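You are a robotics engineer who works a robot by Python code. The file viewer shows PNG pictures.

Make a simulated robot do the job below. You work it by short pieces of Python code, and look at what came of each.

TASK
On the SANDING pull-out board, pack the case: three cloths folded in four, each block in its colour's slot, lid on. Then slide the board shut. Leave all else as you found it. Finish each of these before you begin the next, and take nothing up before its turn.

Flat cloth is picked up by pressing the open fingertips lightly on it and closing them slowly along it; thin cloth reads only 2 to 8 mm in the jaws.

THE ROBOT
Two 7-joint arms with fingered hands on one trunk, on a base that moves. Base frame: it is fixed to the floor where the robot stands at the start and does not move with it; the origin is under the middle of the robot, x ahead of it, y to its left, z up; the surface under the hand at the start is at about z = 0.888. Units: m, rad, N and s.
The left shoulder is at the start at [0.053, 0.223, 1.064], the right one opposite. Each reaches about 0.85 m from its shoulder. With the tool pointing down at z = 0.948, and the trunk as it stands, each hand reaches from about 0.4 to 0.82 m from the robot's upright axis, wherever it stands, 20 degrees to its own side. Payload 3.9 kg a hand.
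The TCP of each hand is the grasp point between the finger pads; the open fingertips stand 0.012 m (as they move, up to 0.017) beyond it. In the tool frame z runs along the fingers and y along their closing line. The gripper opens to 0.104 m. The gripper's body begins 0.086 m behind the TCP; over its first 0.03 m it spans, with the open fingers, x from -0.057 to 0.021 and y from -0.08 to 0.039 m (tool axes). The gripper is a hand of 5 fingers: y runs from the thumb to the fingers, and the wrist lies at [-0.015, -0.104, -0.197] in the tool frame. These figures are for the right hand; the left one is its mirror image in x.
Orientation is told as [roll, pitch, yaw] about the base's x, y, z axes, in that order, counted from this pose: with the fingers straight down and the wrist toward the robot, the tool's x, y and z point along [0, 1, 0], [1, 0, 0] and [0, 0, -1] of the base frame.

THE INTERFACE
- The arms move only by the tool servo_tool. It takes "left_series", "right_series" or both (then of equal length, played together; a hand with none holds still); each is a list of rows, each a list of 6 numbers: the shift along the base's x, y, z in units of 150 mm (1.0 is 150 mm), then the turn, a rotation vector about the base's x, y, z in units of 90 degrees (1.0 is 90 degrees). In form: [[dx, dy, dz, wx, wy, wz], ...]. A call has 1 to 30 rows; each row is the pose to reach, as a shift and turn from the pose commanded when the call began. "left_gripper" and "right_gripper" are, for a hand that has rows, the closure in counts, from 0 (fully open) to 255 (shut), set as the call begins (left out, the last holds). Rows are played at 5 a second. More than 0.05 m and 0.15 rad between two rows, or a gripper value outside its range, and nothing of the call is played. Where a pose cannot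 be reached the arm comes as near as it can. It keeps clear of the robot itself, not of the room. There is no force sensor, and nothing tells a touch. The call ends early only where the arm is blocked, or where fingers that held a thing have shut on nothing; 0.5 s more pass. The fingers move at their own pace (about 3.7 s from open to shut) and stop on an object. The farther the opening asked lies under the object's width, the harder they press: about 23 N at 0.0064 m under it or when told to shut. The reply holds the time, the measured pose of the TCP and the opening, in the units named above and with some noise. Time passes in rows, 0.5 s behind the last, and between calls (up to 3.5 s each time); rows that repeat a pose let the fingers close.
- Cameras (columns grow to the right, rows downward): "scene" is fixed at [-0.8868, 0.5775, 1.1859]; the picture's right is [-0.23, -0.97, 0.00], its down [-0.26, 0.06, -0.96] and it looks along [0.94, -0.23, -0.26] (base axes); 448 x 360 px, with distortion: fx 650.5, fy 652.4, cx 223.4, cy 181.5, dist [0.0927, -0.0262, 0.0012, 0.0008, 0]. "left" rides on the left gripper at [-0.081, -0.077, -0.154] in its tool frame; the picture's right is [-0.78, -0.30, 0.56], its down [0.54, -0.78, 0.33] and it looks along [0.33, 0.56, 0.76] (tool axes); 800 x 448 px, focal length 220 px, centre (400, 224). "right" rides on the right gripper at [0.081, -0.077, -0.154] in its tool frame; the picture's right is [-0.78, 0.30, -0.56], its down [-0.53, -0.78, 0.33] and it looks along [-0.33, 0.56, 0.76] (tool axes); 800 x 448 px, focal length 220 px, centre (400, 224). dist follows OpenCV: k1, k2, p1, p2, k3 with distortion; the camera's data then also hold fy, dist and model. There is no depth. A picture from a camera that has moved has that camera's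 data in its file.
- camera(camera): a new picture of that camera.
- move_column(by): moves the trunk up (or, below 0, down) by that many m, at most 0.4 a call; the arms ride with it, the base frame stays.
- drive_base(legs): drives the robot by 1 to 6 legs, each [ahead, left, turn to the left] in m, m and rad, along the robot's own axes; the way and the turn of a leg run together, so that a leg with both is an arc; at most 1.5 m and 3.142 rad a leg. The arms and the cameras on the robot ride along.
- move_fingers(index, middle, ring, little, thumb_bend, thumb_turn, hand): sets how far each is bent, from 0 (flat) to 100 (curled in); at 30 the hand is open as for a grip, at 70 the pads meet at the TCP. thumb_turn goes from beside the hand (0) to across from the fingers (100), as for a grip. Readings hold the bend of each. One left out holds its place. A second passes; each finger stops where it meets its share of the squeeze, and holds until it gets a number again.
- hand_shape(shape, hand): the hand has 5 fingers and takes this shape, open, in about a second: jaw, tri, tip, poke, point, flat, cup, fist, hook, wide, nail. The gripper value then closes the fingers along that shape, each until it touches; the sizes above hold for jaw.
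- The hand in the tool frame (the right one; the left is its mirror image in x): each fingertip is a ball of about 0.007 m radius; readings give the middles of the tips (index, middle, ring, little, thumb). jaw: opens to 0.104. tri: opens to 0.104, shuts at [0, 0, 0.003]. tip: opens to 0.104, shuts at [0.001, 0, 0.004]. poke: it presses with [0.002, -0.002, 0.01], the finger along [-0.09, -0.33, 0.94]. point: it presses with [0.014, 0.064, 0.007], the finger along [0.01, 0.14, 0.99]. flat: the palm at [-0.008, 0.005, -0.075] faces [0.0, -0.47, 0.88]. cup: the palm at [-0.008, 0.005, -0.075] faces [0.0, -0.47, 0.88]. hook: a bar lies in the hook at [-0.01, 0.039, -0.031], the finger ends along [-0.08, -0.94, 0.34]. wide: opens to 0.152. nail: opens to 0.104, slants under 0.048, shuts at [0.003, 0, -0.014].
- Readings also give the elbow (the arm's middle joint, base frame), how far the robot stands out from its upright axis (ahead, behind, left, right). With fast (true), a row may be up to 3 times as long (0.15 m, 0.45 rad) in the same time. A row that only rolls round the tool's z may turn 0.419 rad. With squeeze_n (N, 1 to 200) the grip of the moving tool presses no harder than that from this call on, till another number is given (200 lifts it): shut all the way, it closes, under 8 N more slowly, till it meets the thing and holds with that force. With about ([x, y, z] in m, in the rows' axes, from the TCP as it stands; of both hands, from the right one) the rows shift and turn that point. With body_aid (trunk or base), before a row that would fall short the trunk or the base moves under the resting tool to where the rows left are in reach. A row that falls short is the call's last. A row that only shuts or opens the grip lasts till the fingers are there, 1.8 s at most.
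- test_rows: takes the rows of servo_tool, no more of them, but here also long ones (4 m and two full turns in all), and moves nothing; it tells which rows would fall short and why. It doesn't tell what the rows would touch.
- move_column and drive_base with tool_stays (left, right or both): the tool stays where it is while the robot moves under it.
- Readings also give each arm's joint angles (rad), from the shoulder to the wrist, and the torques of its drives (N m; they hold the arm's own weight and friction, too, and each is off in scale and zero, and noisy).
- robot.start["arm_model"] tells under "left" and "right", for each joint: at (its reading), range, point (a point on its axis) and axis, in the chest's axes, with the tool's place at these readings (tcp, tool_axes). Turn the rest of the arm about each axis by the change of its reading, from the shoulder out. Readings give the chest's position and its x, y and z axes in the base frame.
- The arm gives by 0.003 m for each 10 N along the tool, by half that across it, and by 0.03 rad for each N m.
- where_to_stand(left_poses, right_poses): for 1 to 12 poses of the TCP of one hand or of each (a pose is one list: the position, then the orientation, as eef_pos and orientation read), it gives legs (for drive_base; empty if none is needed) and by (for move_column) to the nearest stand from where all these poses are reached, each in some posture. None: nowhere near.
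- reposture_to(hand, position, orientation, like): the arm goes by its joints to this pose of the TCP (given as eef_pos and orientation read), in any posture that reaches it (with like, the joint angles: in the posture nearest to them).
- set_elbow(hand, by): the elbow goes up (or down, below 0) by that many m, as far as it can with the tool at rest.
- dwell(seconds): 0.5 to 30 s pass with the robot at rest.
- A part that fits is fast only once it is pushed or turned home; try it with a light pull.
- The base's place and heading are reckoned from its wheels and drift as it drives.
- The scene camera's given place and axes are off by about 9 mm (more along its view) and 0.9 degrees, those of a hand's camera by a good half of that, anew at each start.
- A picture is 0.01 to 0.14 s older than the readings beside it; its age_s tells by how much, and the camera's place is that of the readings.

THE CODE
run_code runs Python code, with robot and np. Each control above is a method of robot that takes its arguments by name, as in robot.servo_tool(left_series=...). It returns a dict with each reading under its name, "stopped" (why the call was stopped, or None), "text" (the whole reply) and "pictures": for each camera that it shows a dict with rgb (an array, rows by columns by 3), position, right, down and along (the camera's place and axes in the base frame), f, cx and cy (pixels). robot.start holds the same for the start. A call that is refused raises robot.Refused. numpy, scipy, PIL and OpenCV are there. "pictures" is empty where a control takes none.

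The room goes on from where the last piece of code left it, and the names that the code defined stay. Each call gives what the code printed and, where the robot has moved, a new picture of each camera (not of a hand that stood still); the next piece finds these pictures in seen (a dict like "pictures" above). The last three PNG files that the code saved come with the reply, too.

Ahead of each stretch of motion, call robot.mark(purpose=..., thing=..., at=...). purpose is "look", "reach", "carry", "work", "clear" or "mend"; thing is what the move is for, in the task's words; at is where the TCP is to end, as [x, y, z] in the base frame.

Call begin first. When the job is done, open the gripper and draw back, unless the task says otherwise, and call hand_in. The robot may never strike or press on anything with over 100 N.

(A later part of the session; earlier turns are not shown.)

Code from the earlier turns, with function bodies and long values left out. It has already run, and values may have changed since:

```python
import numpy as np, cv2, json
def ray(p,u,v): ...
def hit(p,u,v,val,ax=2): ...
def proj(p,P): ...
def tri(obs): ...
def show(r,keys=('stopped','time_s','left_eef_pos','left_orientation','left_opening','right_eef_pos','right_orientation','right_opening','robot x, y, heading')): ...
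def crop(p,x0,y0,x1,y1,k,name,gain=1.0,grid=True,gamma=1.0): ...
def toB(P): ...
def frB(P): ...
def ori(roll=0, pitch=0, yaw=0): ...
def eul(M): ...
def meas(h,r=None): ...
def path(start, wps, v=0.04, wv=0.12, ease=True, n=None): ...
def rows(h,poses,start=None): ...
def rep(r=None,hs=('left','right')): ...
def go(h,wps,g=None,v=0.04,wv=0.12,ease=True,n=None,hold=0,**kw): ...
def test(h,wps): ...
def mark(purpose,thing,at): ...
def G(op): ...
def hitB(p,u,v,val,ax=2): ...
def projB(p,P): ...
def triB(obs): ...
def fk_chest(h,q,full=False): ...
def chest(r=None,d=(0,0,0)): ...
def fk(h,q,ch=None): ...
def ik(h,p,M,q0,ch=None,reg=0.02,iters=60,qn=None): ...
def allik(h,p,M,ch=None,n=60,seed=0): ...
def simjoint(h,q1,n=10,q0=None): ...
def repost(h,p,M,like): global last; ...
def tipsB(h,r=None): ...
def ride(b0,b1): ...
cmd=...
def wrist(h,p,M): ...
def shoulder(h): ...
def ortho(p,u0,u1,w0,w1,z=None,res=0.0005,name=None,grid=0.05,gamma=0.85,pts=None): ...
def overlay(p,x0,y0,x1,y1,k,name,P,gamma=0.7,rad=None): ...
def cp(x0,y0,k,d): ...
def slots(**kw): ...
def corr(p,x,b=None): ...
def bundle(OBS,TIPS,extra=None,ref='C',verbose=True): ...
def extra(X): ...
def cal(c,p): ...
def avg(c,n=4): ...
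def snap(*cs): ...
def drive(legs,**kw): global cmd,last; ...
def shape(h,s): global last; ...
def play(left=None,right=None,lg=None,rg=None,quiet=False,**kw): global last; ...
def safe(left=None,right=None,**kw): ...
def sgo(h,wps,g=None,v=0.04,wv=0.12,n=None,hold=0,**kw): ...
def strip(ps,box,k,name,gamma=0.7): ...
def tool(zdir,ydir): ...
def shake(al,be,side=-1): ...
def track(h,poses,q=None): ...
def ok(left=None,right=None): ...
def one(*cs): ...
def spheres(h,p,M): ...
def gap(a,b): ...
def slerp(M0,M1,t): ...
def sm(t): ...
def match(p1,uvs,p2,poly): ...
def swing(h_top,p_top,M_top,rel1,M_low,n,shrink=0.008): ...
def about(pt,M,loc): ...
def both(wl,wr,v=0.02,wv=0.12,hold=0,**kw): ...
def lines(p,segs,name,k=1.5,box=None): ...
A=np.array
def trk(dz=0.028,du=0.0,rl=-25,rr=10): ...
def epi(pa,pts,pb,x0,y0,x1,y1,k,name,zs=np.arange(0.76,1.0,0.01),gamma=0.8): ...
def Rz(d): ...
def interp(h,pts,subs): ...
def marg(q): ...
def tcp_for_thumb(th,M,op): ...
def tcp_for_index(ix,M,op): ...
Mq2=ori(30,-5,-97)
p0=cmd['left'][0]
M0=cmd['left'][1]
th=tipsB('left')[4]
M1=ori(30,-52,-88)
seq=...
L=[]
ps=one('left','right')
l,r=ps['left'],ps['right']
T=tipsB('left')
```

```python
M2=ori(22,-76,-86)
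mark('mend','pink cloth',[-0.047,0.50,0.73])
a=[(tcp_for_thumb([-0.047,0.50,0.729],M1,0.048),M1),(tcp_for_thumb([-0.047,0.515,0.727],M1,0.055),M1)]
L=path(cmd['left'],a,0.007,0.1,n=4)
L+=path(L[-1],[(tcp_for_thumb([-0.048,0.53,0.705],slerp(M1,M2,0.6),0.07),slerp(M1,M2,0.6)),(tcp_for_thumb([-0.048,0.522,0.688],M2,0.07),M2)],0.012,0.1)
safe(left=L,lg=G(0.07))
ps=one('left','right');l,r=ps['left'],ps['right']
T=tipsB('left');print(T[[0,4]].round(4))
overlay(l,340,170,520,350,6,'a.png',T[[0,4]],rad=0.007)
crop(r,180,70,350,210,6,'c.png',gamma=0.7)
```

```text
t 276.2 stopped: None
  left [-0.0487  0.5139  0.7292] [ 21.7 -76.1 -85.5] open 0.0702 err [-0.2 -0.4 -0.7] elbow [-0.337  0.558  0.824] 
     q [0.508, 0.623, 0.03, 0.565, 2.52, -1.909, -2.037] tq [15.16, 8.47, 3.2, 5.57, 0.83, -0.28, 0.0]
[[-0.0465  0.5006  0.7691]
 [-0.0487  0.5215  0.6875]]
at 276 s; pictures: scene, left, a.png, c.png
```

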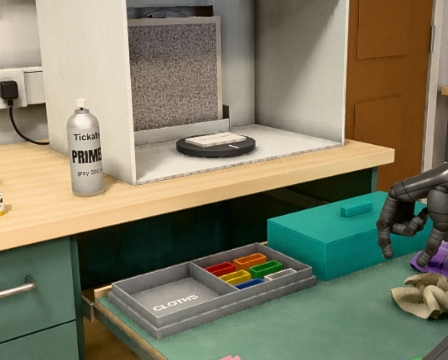

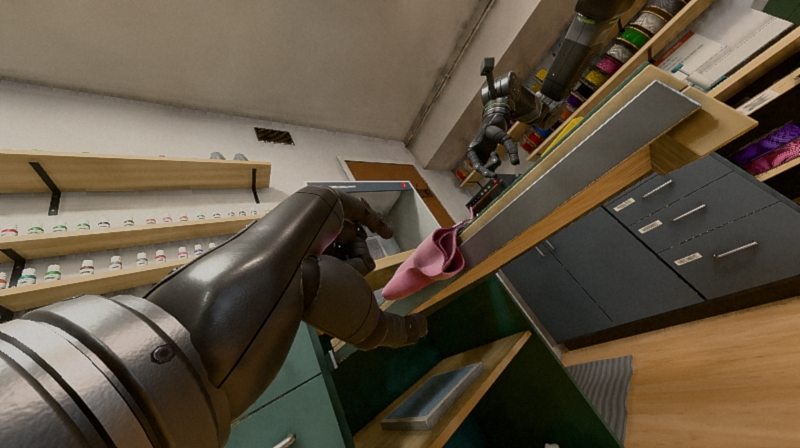

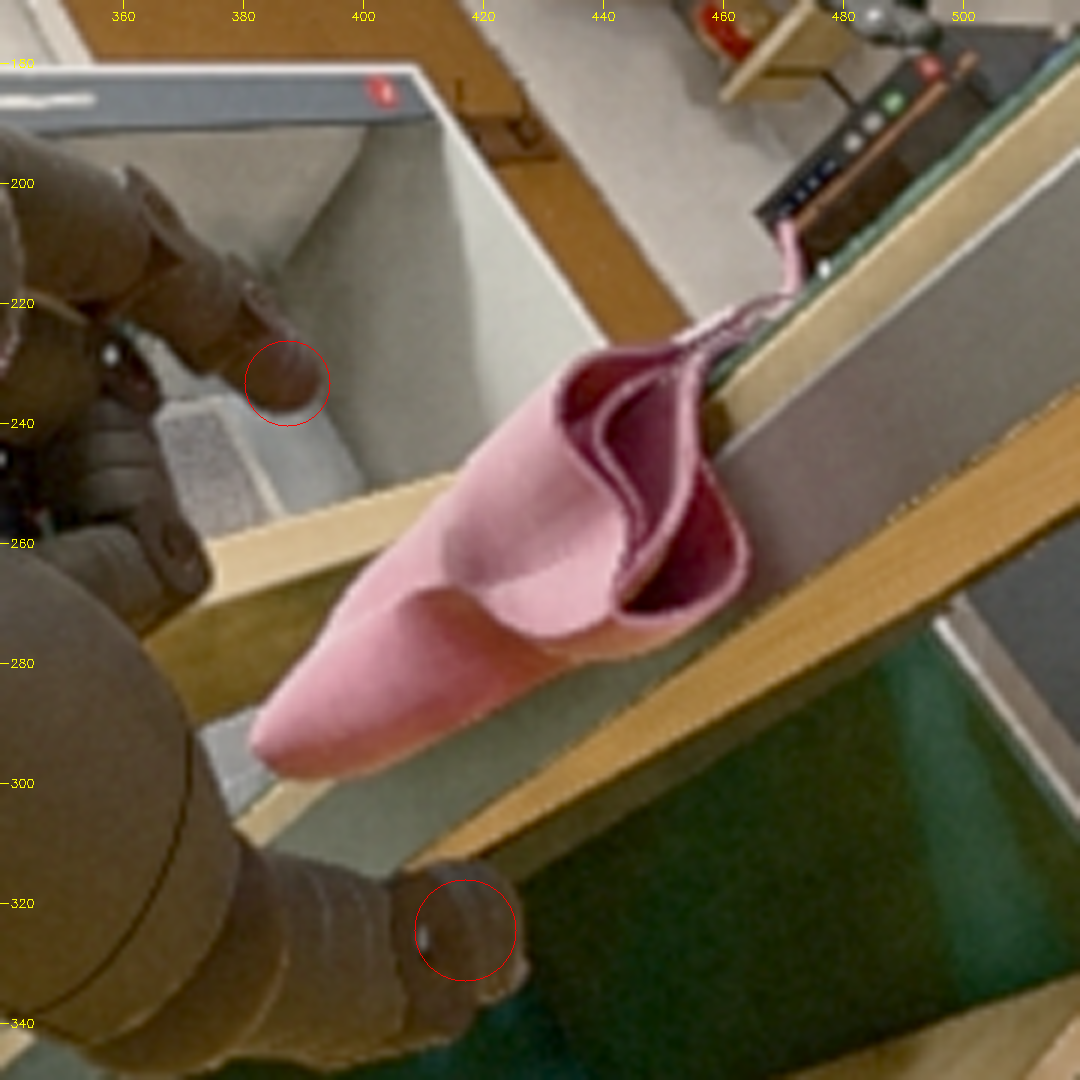

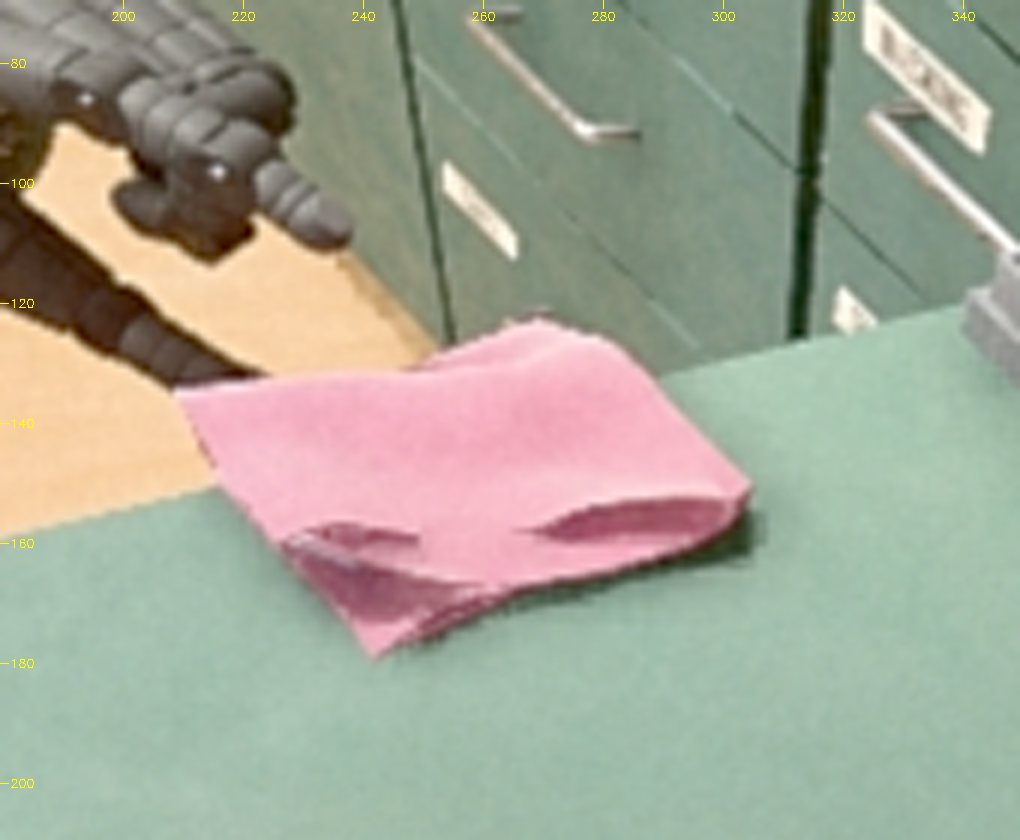

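```python
for uv in [(450,277),(430,279),(390,299),(443,270),(464,262)]:
    print(uv,[hitB(l,*uv,w,1).round(3) for w in (0.48,0.49,0.50)])
arc=[(0.51,0.688),(0.496,0.688),(0.486,0.691),(0.487,0.698),(0.490,0.706),(0.495,0.714),(0.499,0.723),(0.500,0.732),(0.497,0.741),(0.491,0.747),(0.484,0.749)]
L=[]
for i,(w,z) in enumerate(arc):
    M=slerp(M2,ori(26,-64,-88),max(0,(i-5)/5));L.append((tcp_for_thumb([-0.046,w,z],M,0.07),M))
mark('reach','pink cloth',[-0.046,0.478,0.755])
safe(left=L)
ps=one('left','right');l,r=ps['left'],ps['right']
T=tipsB('left');print(T[[0,4]].round(4))
overlay(l,340,200,520,380,6,'a.png',T[[0,4]],rad=0.007)
crop(r,180,70,350,210,6,'c.png',gamma=0.7)
```

```text
(450, 277) [array([-0.065,  0.48 ,  0.706]), array([-0.074,  0.49 ,  0.704]), array([-0.082,  0.5  ,  0.703])]
(430, 279) [array([-0.043,  0.48 ,  0.715]), array([-0.053,  0.49 ,  0.713]), array([-0.063,  0.5  ,  0.711])]
(390, 299) [array([0.031, 0.48 , 0.726]), array([0.016, 0.49 , 0.723]), array([0.001, 0.5  , 0.721])]
(443, 270) [array([-0.062,  0.48 ,  0.714]), array([-0.071,  0.49 ,  0.712]), array([-0.08,  0.5 ,  0.71])]
(464, 262) [array([-0.086,  0.48 ,  0.708]), array([-0.093,  0.49 ,  0.707]), array([-0.1  ,  0.5  ,  0.706])]
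t 278.8 stopped: None
  left [-0.0471  0.4672  0.7881] [ 25.8 -63.9 -87.5] open 0.0702 err [-0.4 -0.5 -0.3] elbow [-0.412  0.569  0.81 ] 
     q [0.216, 0.654, 0.183, 1.279, 2.428, -1.494, -1.847] tq [11.93, 8.87, 5.61, 6.21, 1.12, -0.12, -0.06]
[[-0.0448  0.4458  0.8243]
 [-0.047   0.4835  0.749 ]]
at 279 s; pictures: scene, left, a.png, c.png
```

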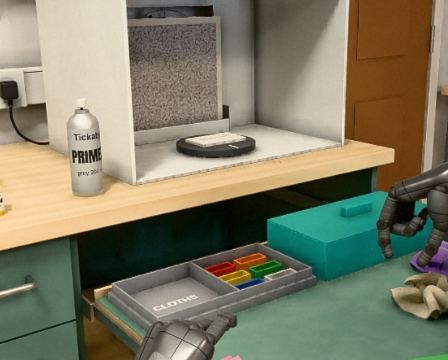

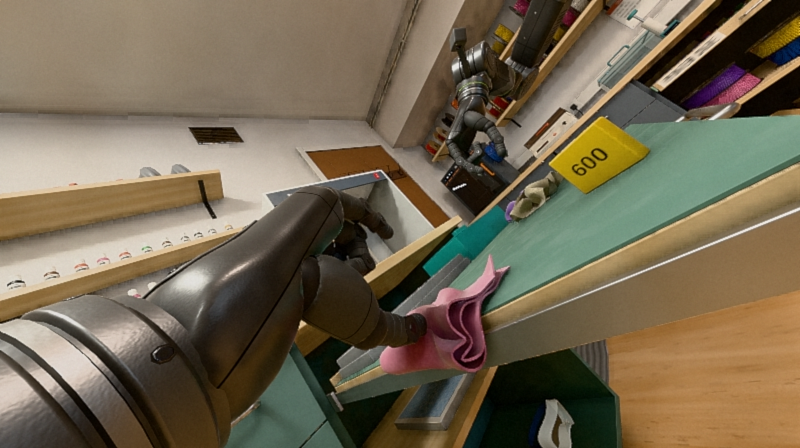

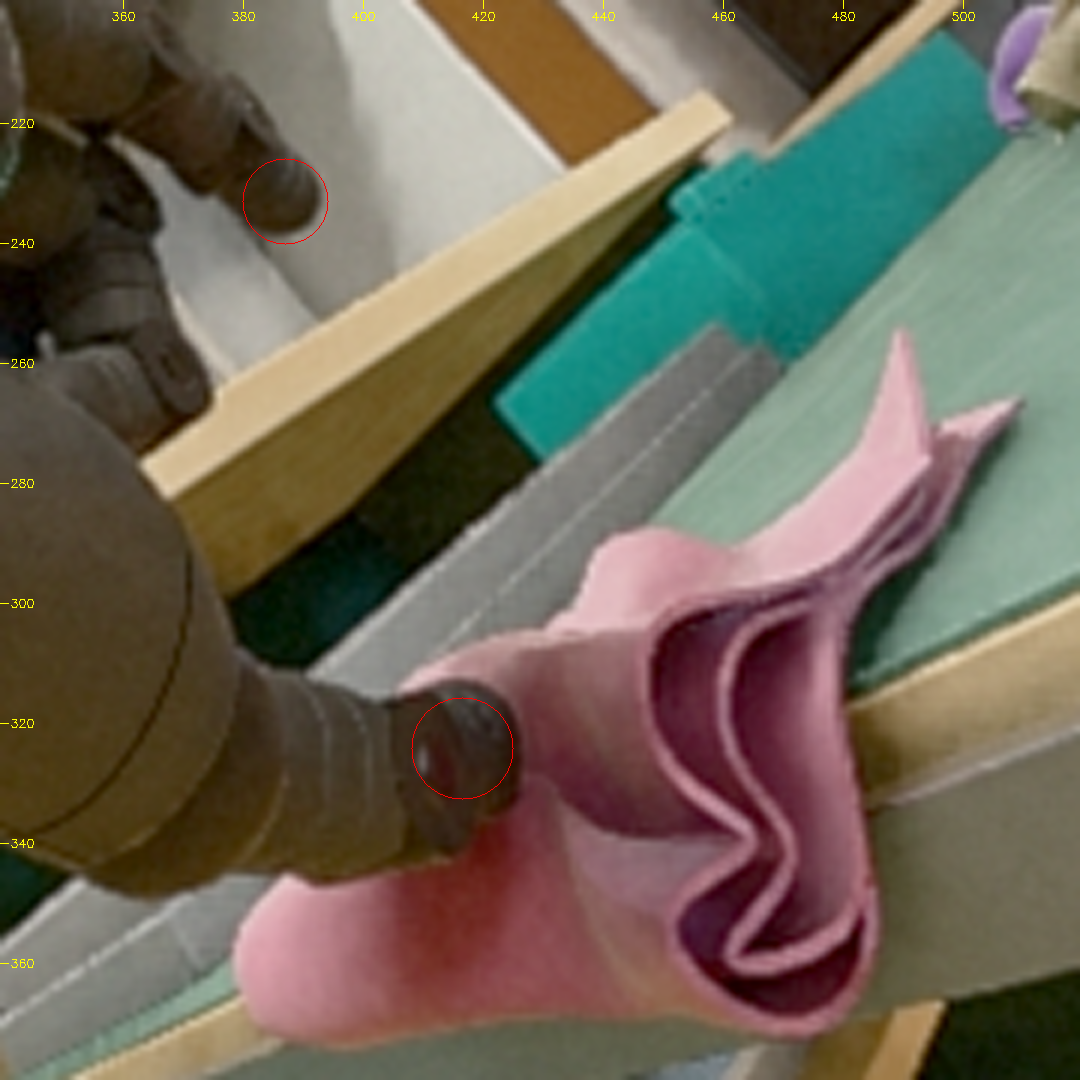

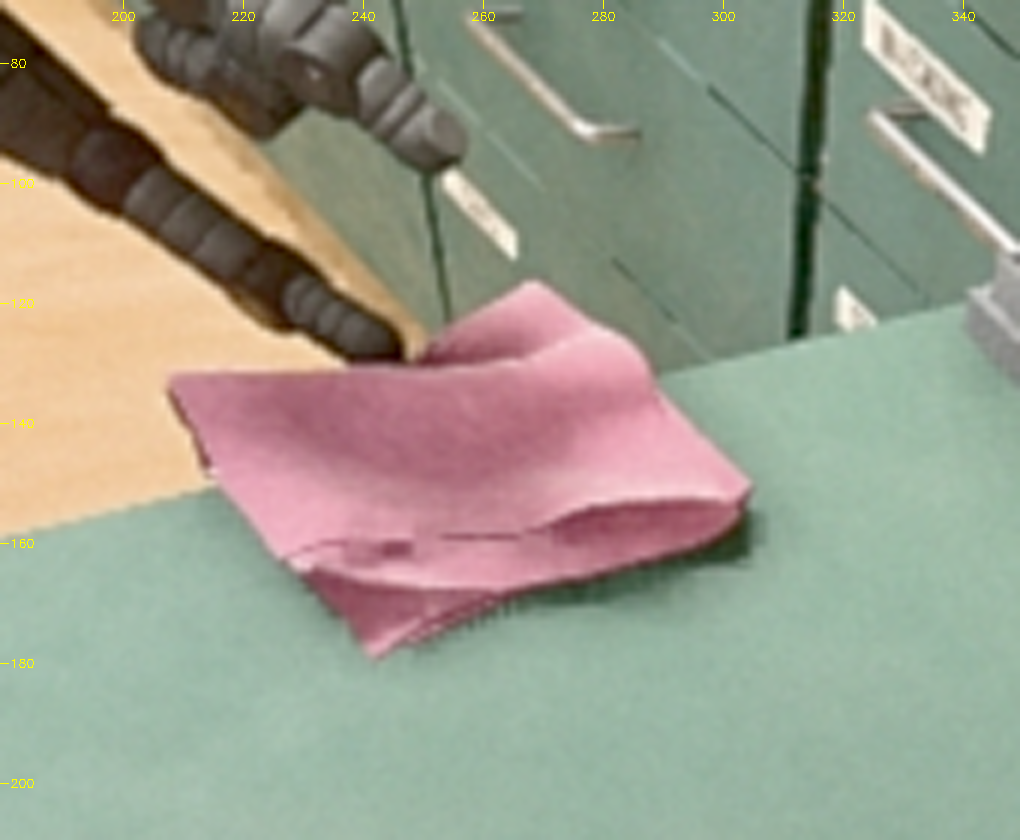

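```python
M3=ori(22,-80,-87)
a=[(tcp_for_thumb([-0.046,0.515,0.745],cmd['left'][1],0.07),cmd['left'][1]),(tcp_for_thumb([-0.046,0.522,0.71],M3,0.07),M3),(tcp_for_thumb([-0.046,0.51,0.692],M3,0.07),M3),(tcp_for_thumb([-0.046,0.487,0.691],M3,0.07),M3)]
L=path(cmd['left'],a,0.016,0.1)
L+=[(tcp_for_thumb([-0.046,0.4865,z],M3,0.07),M3) for z in (0.696,0.703,0.71,0.717,0.724,0.729)]
mark('mend','pink cloth',L[-1][0])
safe(left=L)
ps=one('left','right');l,r=ps['left'],ps['right']
T=tipsB('left');print(T[[0,4]].round(4))
overlay(l,340,200,520,380,6,'a.png',T[[0,4]],rad=0.007)
crop(r,180,70,350,210,6,'c.png',gamma=0.7)
```

```text
t 282.3 stopped: None
  left [-0.0469  0.4812  0.7717] [ 20.9 -80.1 -85.7] open 0.0702 err [-0.  -0.6  0.4] elbow [-0.372  0.545  0.802] 
     q [0.358, 0.565, 0.154, 0.922, 2.557, -1.742, -1.862] tq [12.8, 8.43, 4.17, 6.63, 0.97, -0.14, 0.04]
[[-0.045   0.4707  0.8125]
 [-0.0467  0.4859  0.7296]]
at 282 s; pictures: scene, left, a.png, c.png
```

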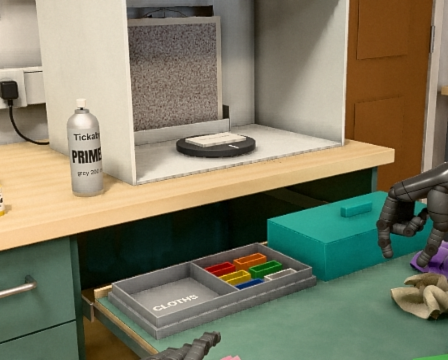

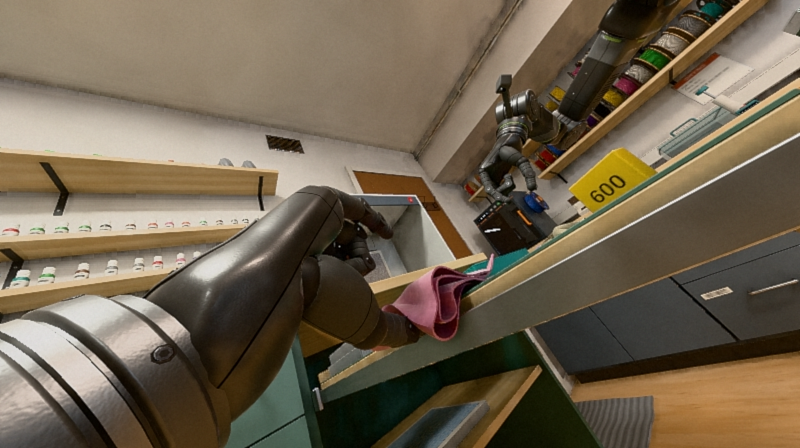

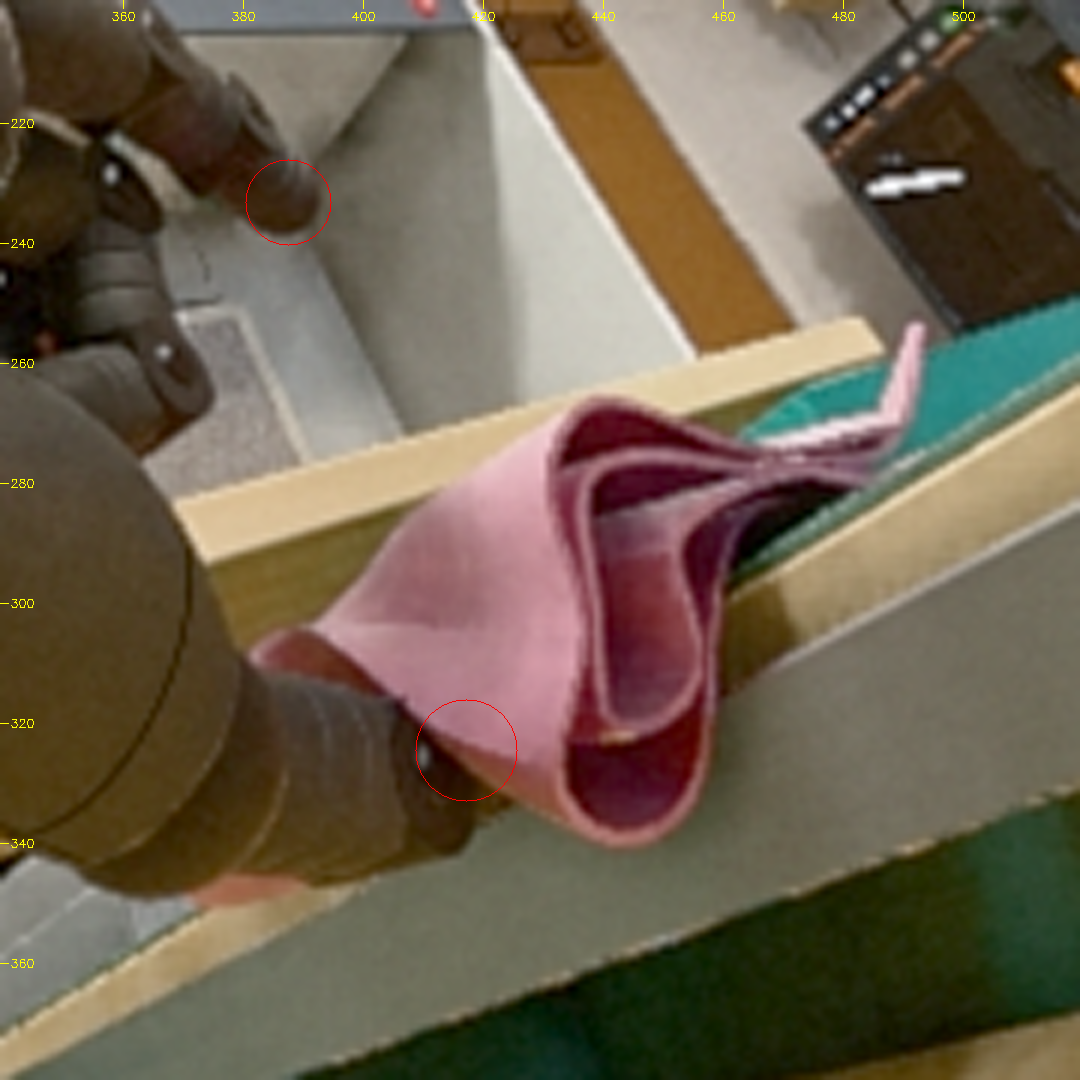

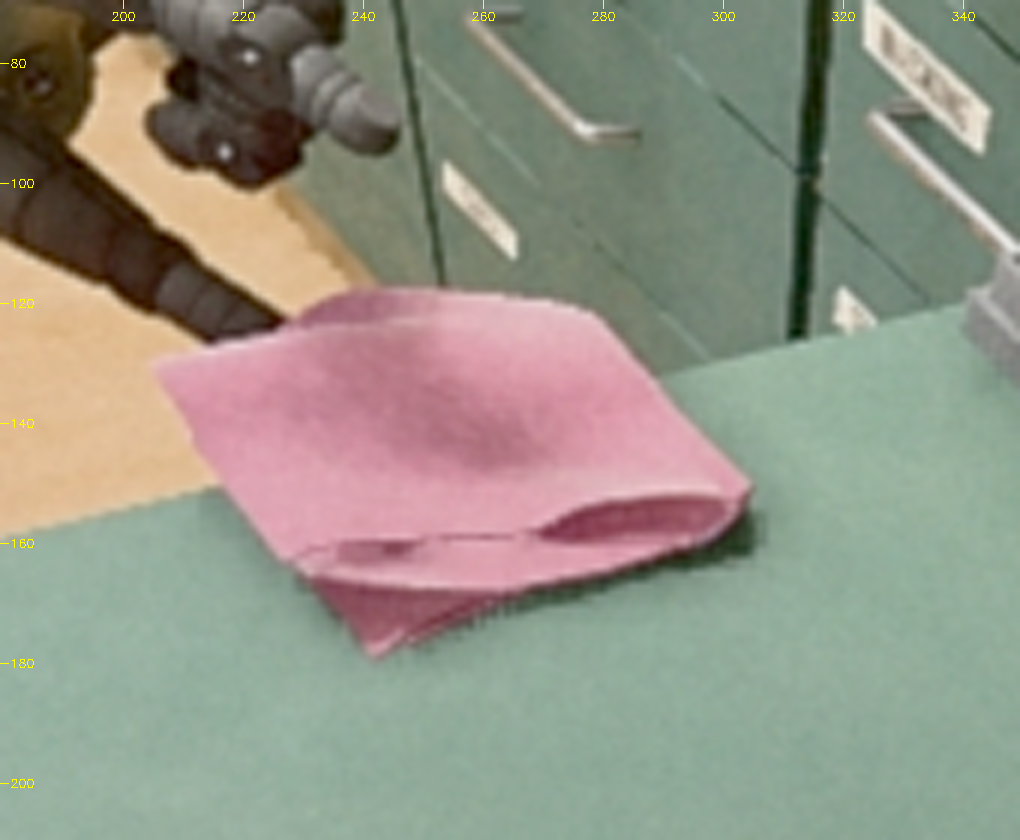

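```python
M4=ori(27,-66,-88)
seq=[(0.486,0.733,0.067),(0.486,0.738,0.061),(0.485,0.742,0.056),(0.483,0.745,0.05),(0.480,0.747,0.045),(0.477,0.748,0.039),(0.474,0.749,0.034),(0.472,0.749,0.03),(0.472,0.749,0.03)]
L=[]
for i,(w,z,o) in enumerate(seq):
    M=slerp(M3,M4,(i+1)/len(seq));L.append((tcp_for_thumb([-0.047,w,z],M,o),M))
safe(left=L,lg=G(0.03))
ps=one('left','right');l,r=ps['left'],ps['right']
T=tipsB('left');print(T[[0,4]].round(4))
overlay(l,340,200,520,380,6,'a.png',T[[0,4]],rad=0.007)
crop(r,180,70,350,210,6,'c.png',gamma=0.7)
```

```text
t 284.6 stopped: None
  left [-0.0478  0.4646  0.7698] [ 27.  -66.1 -87.8] open 0.0267 err [ 0.4 -0.7 -0.8] elbow [-0.409  0.558  0.802] 
     q [0.223, 0.607, 0.188, 1.213, 2.423, -1.532, -1.895] tq [12.25, 8.67, 4.63, 6.38, 1.0, -0.16, -0.05]
[[-0.0464  0.4527  0.7876]
 [-0.0468  0.4712  0.7483]]
at 285 s; pictures: scene, left, a.png, c.png
```

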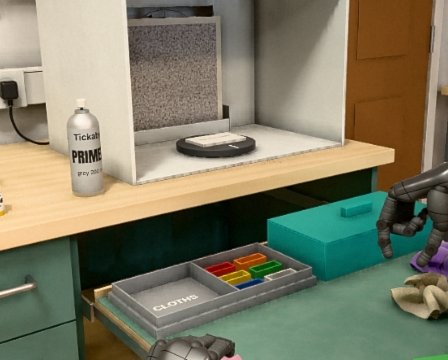

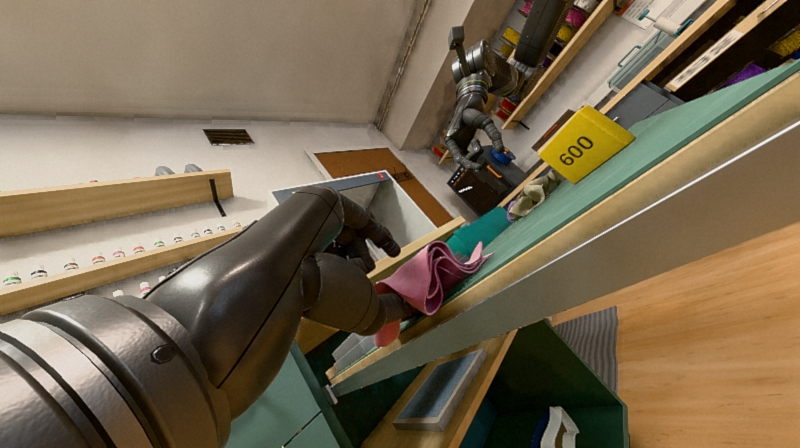

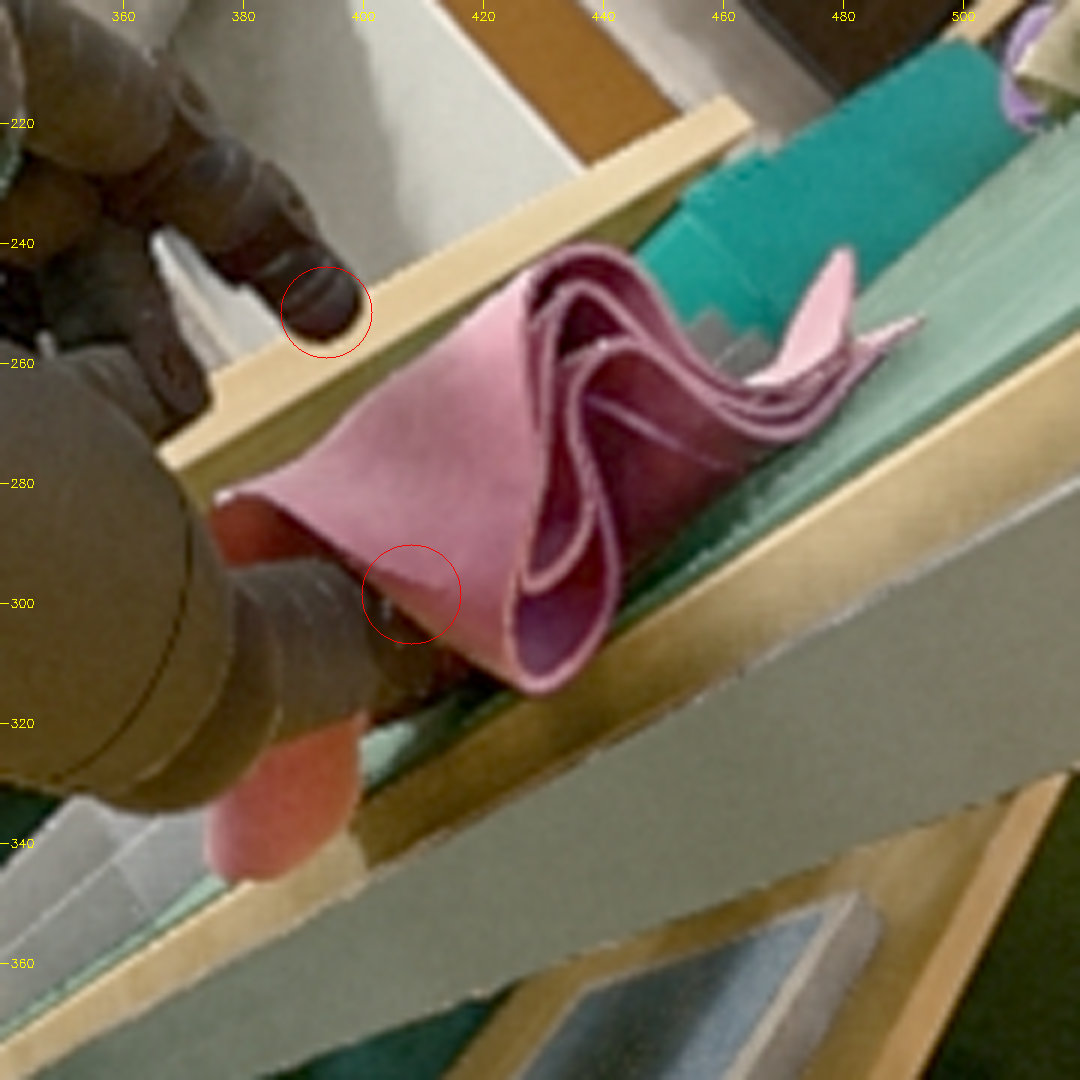

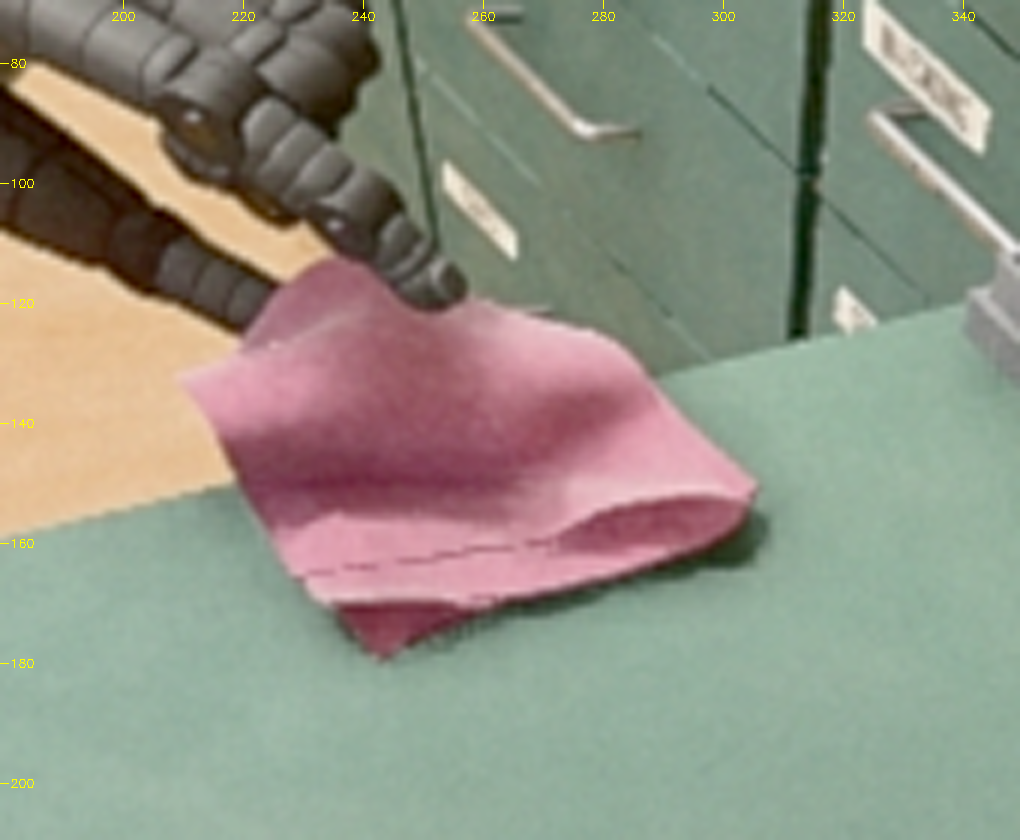

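```python
L=[(tcp_for_thumb([-0.047,w,z],M4,o),M4) for w,z,o in [(0.470,0.751,0.027),(0.468,0.753,0.022),(0.467,0.754,0.016),(0.467,0.754,0.011),(0.467,0.754,0.006),(0.467,0.754,0.003),(0.467,0.754,0.003),(0.467,0.754,0.003)]]
safe(left=L,lg=255,squeeze_n=15)
ps=one('left','right');l,r=ps['left'],ps['right']
T=tipsB('left');print(T[[0,4]].round(4),np.linalg.norm(T[0]-T[4]))
overlay(l,340,180,520,360,6,'a.png',T[[0,4]],rad=0.007)
crop(r,180,70,350,210,6,'c.png',gamma=0.7)
```

```text
t 286.7 stopped: None
  left [-0.048   0.465   0.7628] [ 27.  -66.2 -87.9] open 0.0 err [ 0.4 -0.8 -0.5] elbow [-0.407  0.556  0.801] 
     q [0.232, 0.6, 0.185, 1.185, 2.416, -1.548, -1.911] tq [11.42, 8.54, 4.89, 6.87, 1.01, -0.09, 0.01]
[[-0.046   0.4573  0.766 ]
 [-0.0462  0.4655  0.7543]] 0.014263590010933377
at 287 s; pictures: scene, left, a.png, c.png
```

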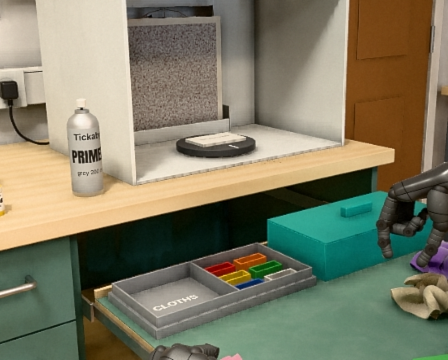

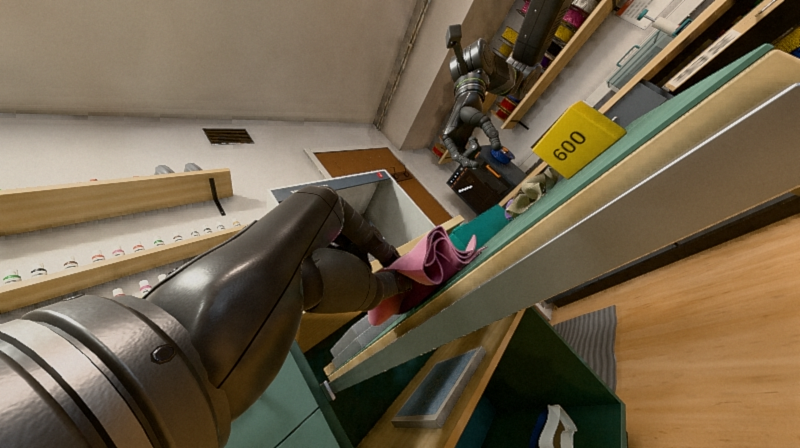

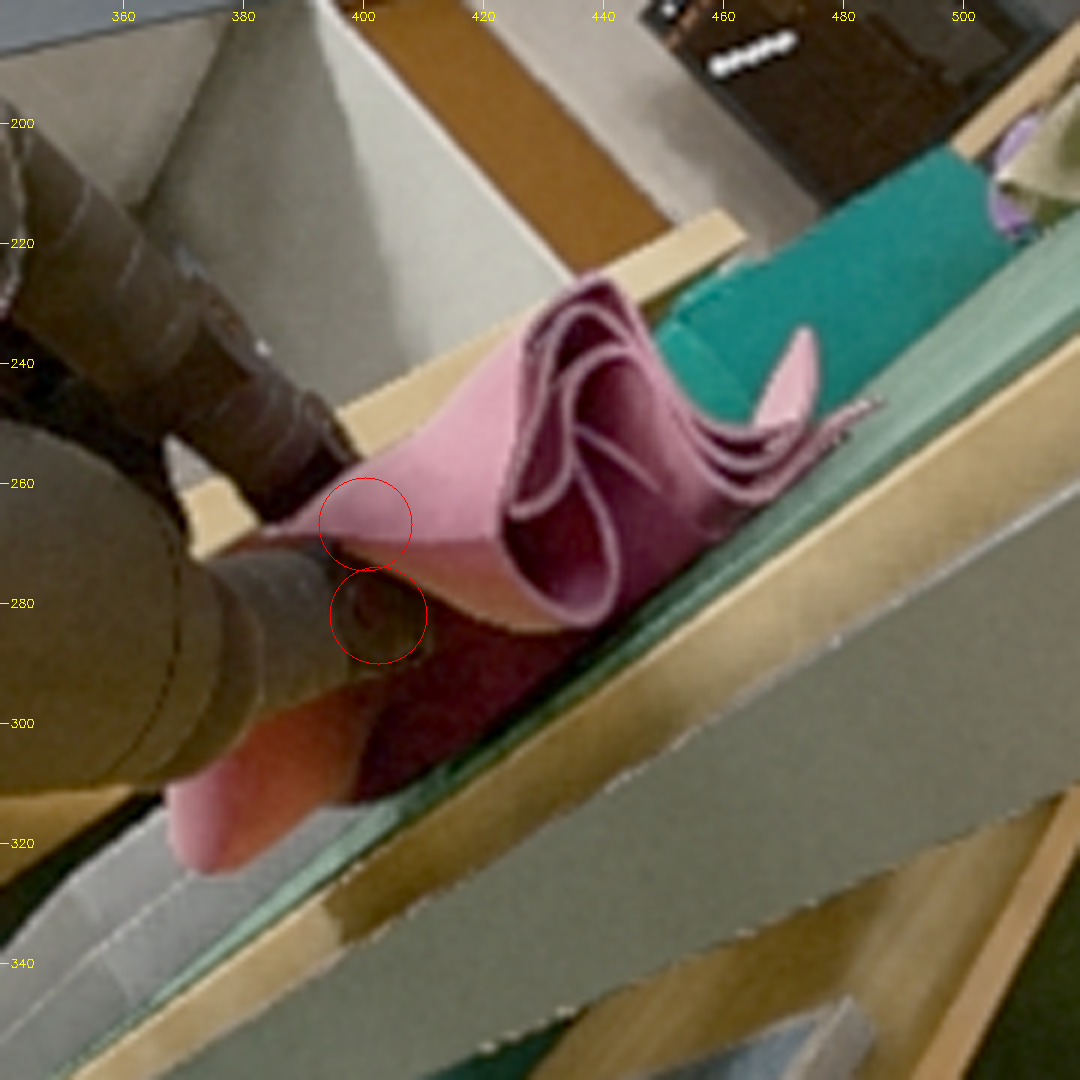

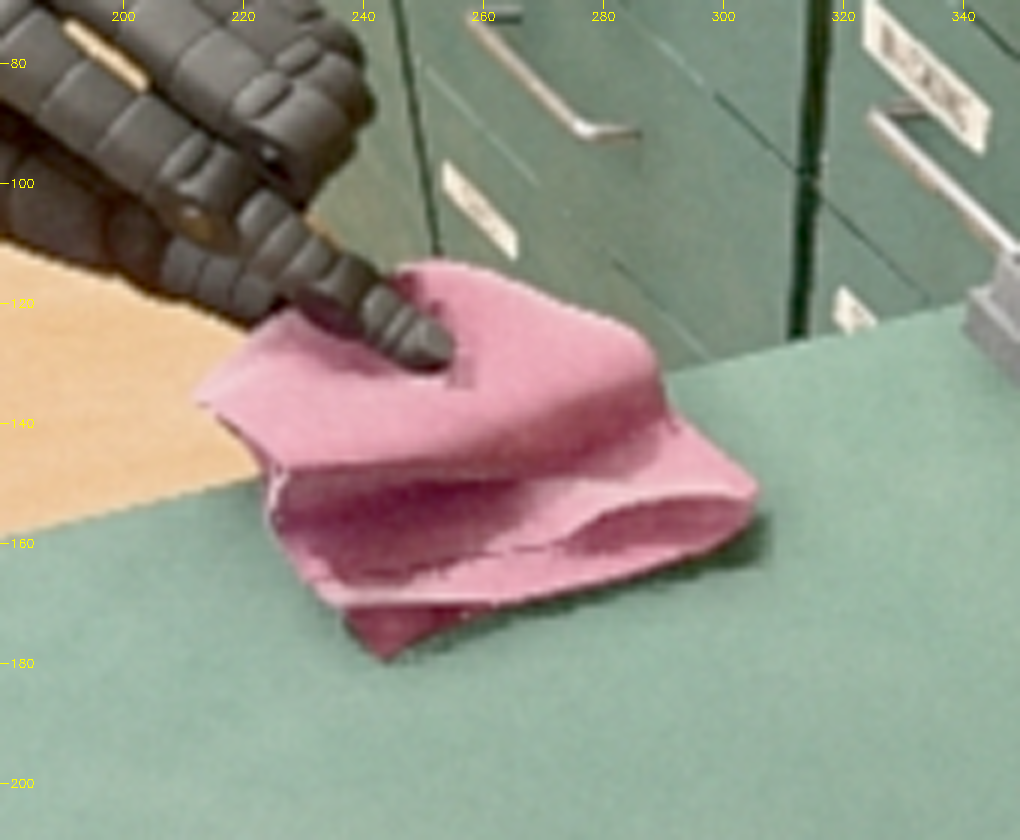

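```python
mark('carry','pink cloth',[0.205,0.41,0.755])
sgo('left',[(A([-0.048,0.488,0.772]),ori(28,-60,-88)),(A([-0.045,0.478,0.805]),ori(30,-45,-88)),(A([-0.04,0.455,0.835]),ori(30,-35,-88))],v=0.013,wv=0.1)
ps=one('left','right');l,r=ps['left'],ps['right']
T=tipsB('left');print(T[[0,4]].round(4),np.linalg.norm(T[0]-T[4]))
overlay(l,340,180,520,360,6,'a.png',T[[0,4]],rad=0.007)
crop(r,180,50,350,210,6,'c.png',gamma=0.7)
```

```text
t 288.9 stopped: None
  left [-0.0403  0.4545  0.8349] [ 30.5 -35.1 -88.2] open 0.0 err [-0.3 -0.5 -0.1] elbow [-0.432  0.627  0.866] 
     q [0.134, 0.902, 0.182, 1.728, 2.143, -1.175, -1.662] tq [10.25, 9.46, 7.53, 5.09, 0.93, 0.29, -0.05]
[[-0.038   0.4464  0.8337]
 [-0.0383  0.4579  0.8271]] 0.013355897573731233
at 289 s; pictures: scene, left, a.png, c.png
```

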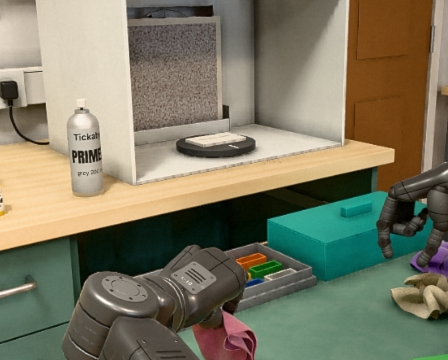

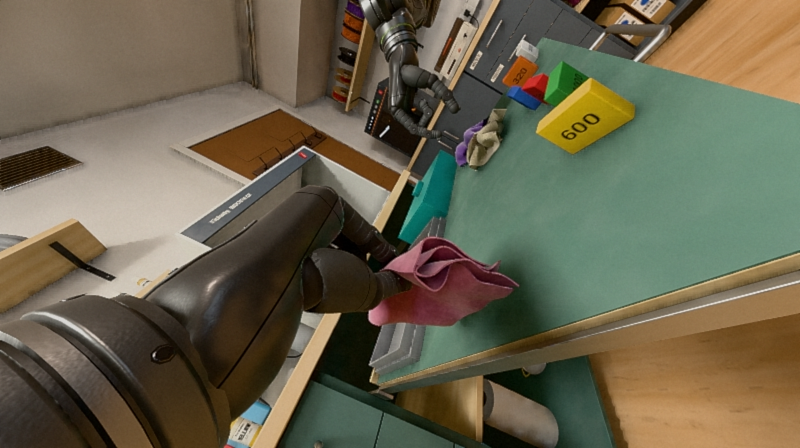

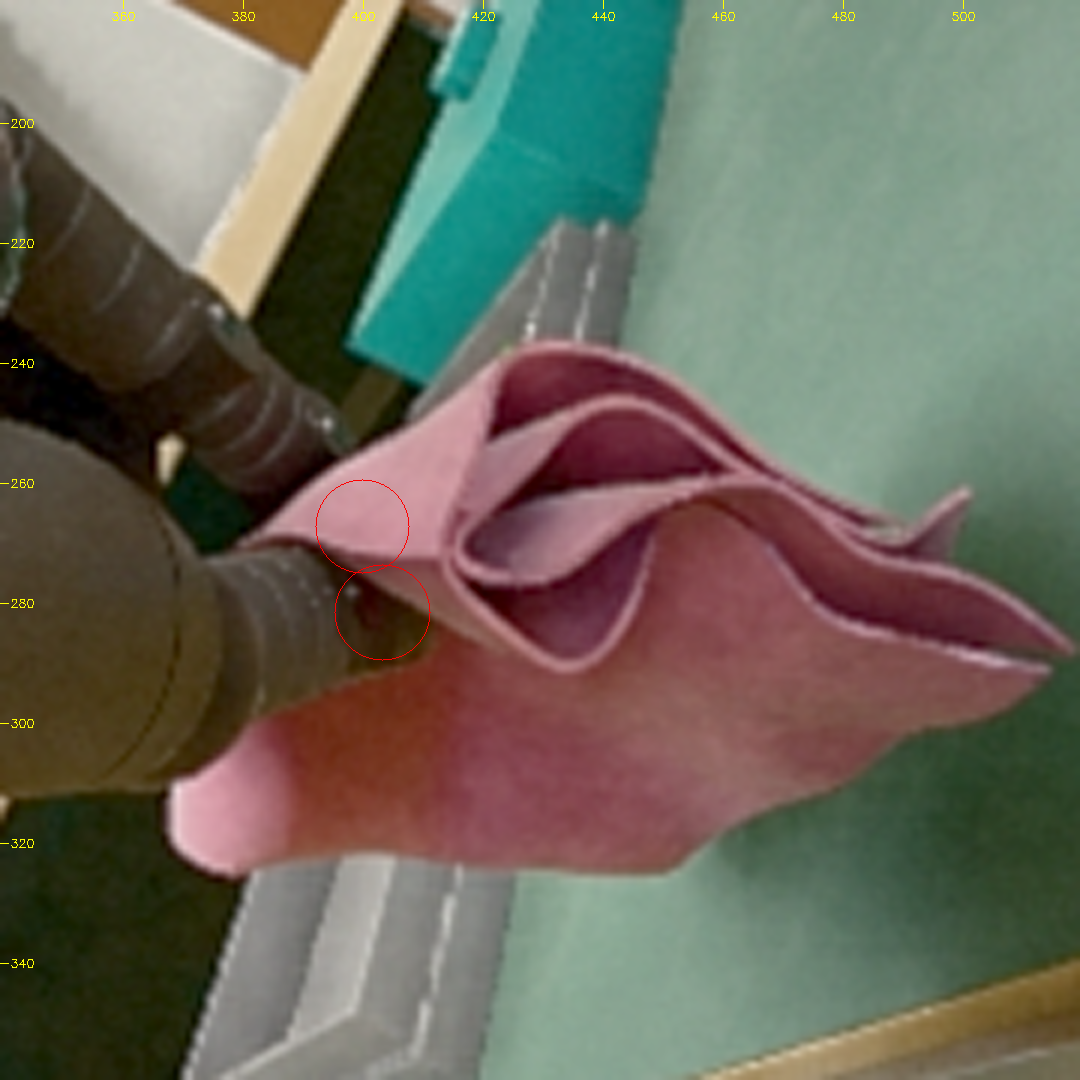

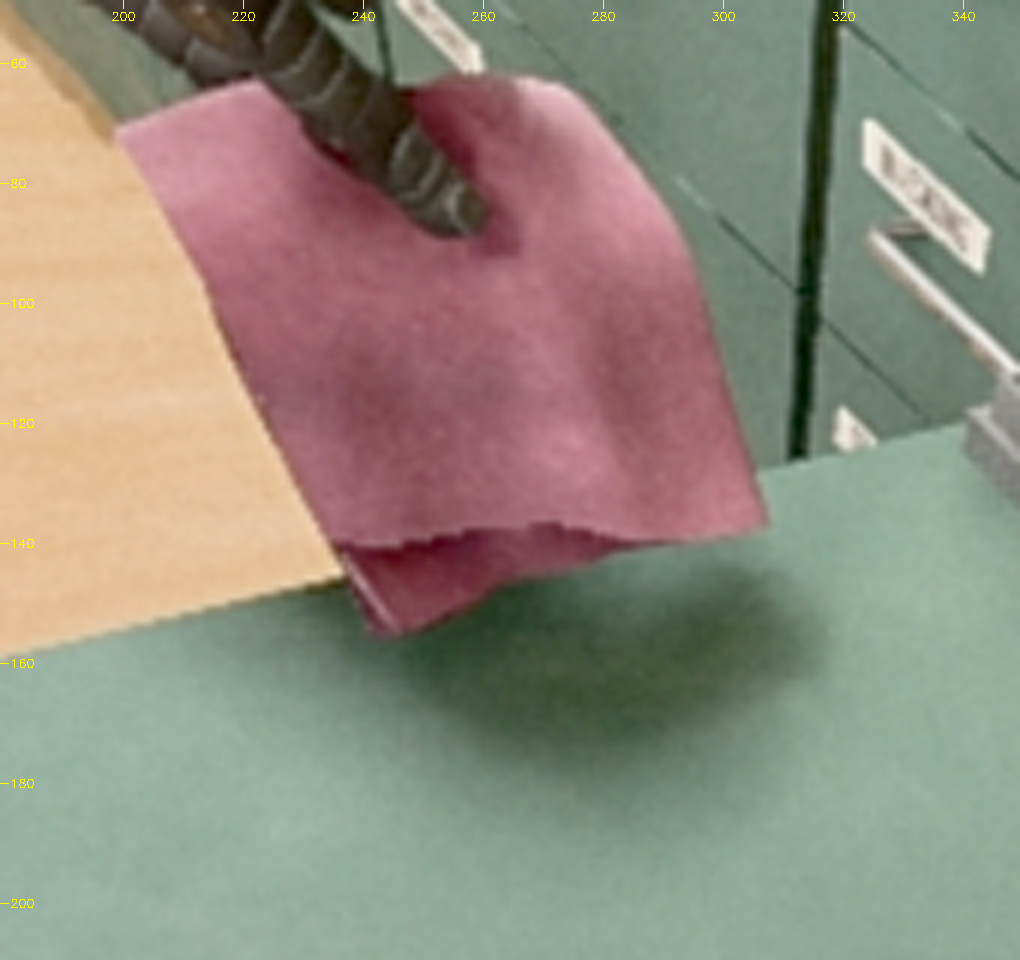

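```python
p=cmd['left'][0]
for k,a,b in [('near bot',(518,288),(246,155)),('near bot2',(514,291),(242,155)),('far bot',(451,324),(307,137)),('near top',(413,273),(199,71)),('near A',(501,261),(236,140))]:
    X,e=triB([(l,*a),(r,*b)]);print(k,X.round(4),(X-p).round(3),e)
wp=[(A([0.04,0.42,0.875]),ori(31,-32,-88)),(A([0.205,0.352,0.872]),ori(33,-30,-88)),(A([0.205,0.352,0.835]),ori(33,-30,-88)),(A([0.205,0.385,0.80]),ori(33,-35,-88)),(A([0.205,0.408,0.762]),ori(33,-42,-88))]
print(ok(left=path(cmd['left'],wp,0.03,0.1)))
for X in wp: print(np.linalg.norm(X[0]+X[1]@A([0.015,-0.104,-0.197])-A([-0.455,0.37,1.064])).round(3))
```

```text
near bot [-0.0686  0.436   0.7418] [-0.029 -0.019 -0.093] [4.1 2.3]
near bot2 [-0.07    0.4391  0.7433] [-0.03  -0.016 -0.092] [0.2 0.1]
far bot [0.0322 0.4368 0.7428] [ 0.072 -0.018 -0.092] [2.5 1.7]
near top [-0.0784  0.4757  0.8342] [-0.038  0.021 -0.001] [2.3 1.4]
near A [-0.0798  0.4322  0.7715] [-0.04  -0.023 -0.064] [8.4 4.9]
left hand would fall short: row 14, 15 (row 14: the arm is stretched; short by 0.005 m and 0.017 rad; the last pose is in reach with the trunk moved by -0.1 m; with body_aid the robot looks for a place from which the rows are in r
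0.47
0.588
0.595
0.62
0.65
at 289 s; pictures: scene
```

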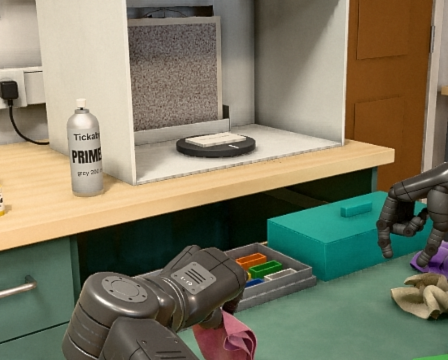

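```python
ub=0.187
wp1=[(A([0.02,0.43,0.872]),ori(30,-33,-88)),(A([0.13,0.372,0.878]),ori(30,-30,-88)),(A([ub,0.348,0.868]),ori(30,-30,-88))]
wp2=[(A([ub,0.346,0.829]),ori(30,-30,-88)),(A([ub,0.365,0.815]),ori(30,-30,-88)),(A([ub,0.392,0.792]),ori(30,-32,-88)),(A([ub,0.411,0.760]),ori(30,-33,-88))]
a=path(cmd['left'],wp1,0.026,0.1);b=path(a[-1],wp2,0.013,0.1)
print(ok(left=a+b))
safe(left=a+[a[-1]]*2,quiet=True)
ps=one('left','right','scene');l,r,s=ps['left'],ps['right'],ps['scene']
crop(l,340,160,580,400,4,'a.png',gamma=0.8)
crop(r,300,30,470,200,6,'c.png',gamma=0.7)
crop(s,80,150,330,350,4,'b.png')
```

```text
OK
at 292 s; pictures: scene, left, a.png, c.png, b.png
```

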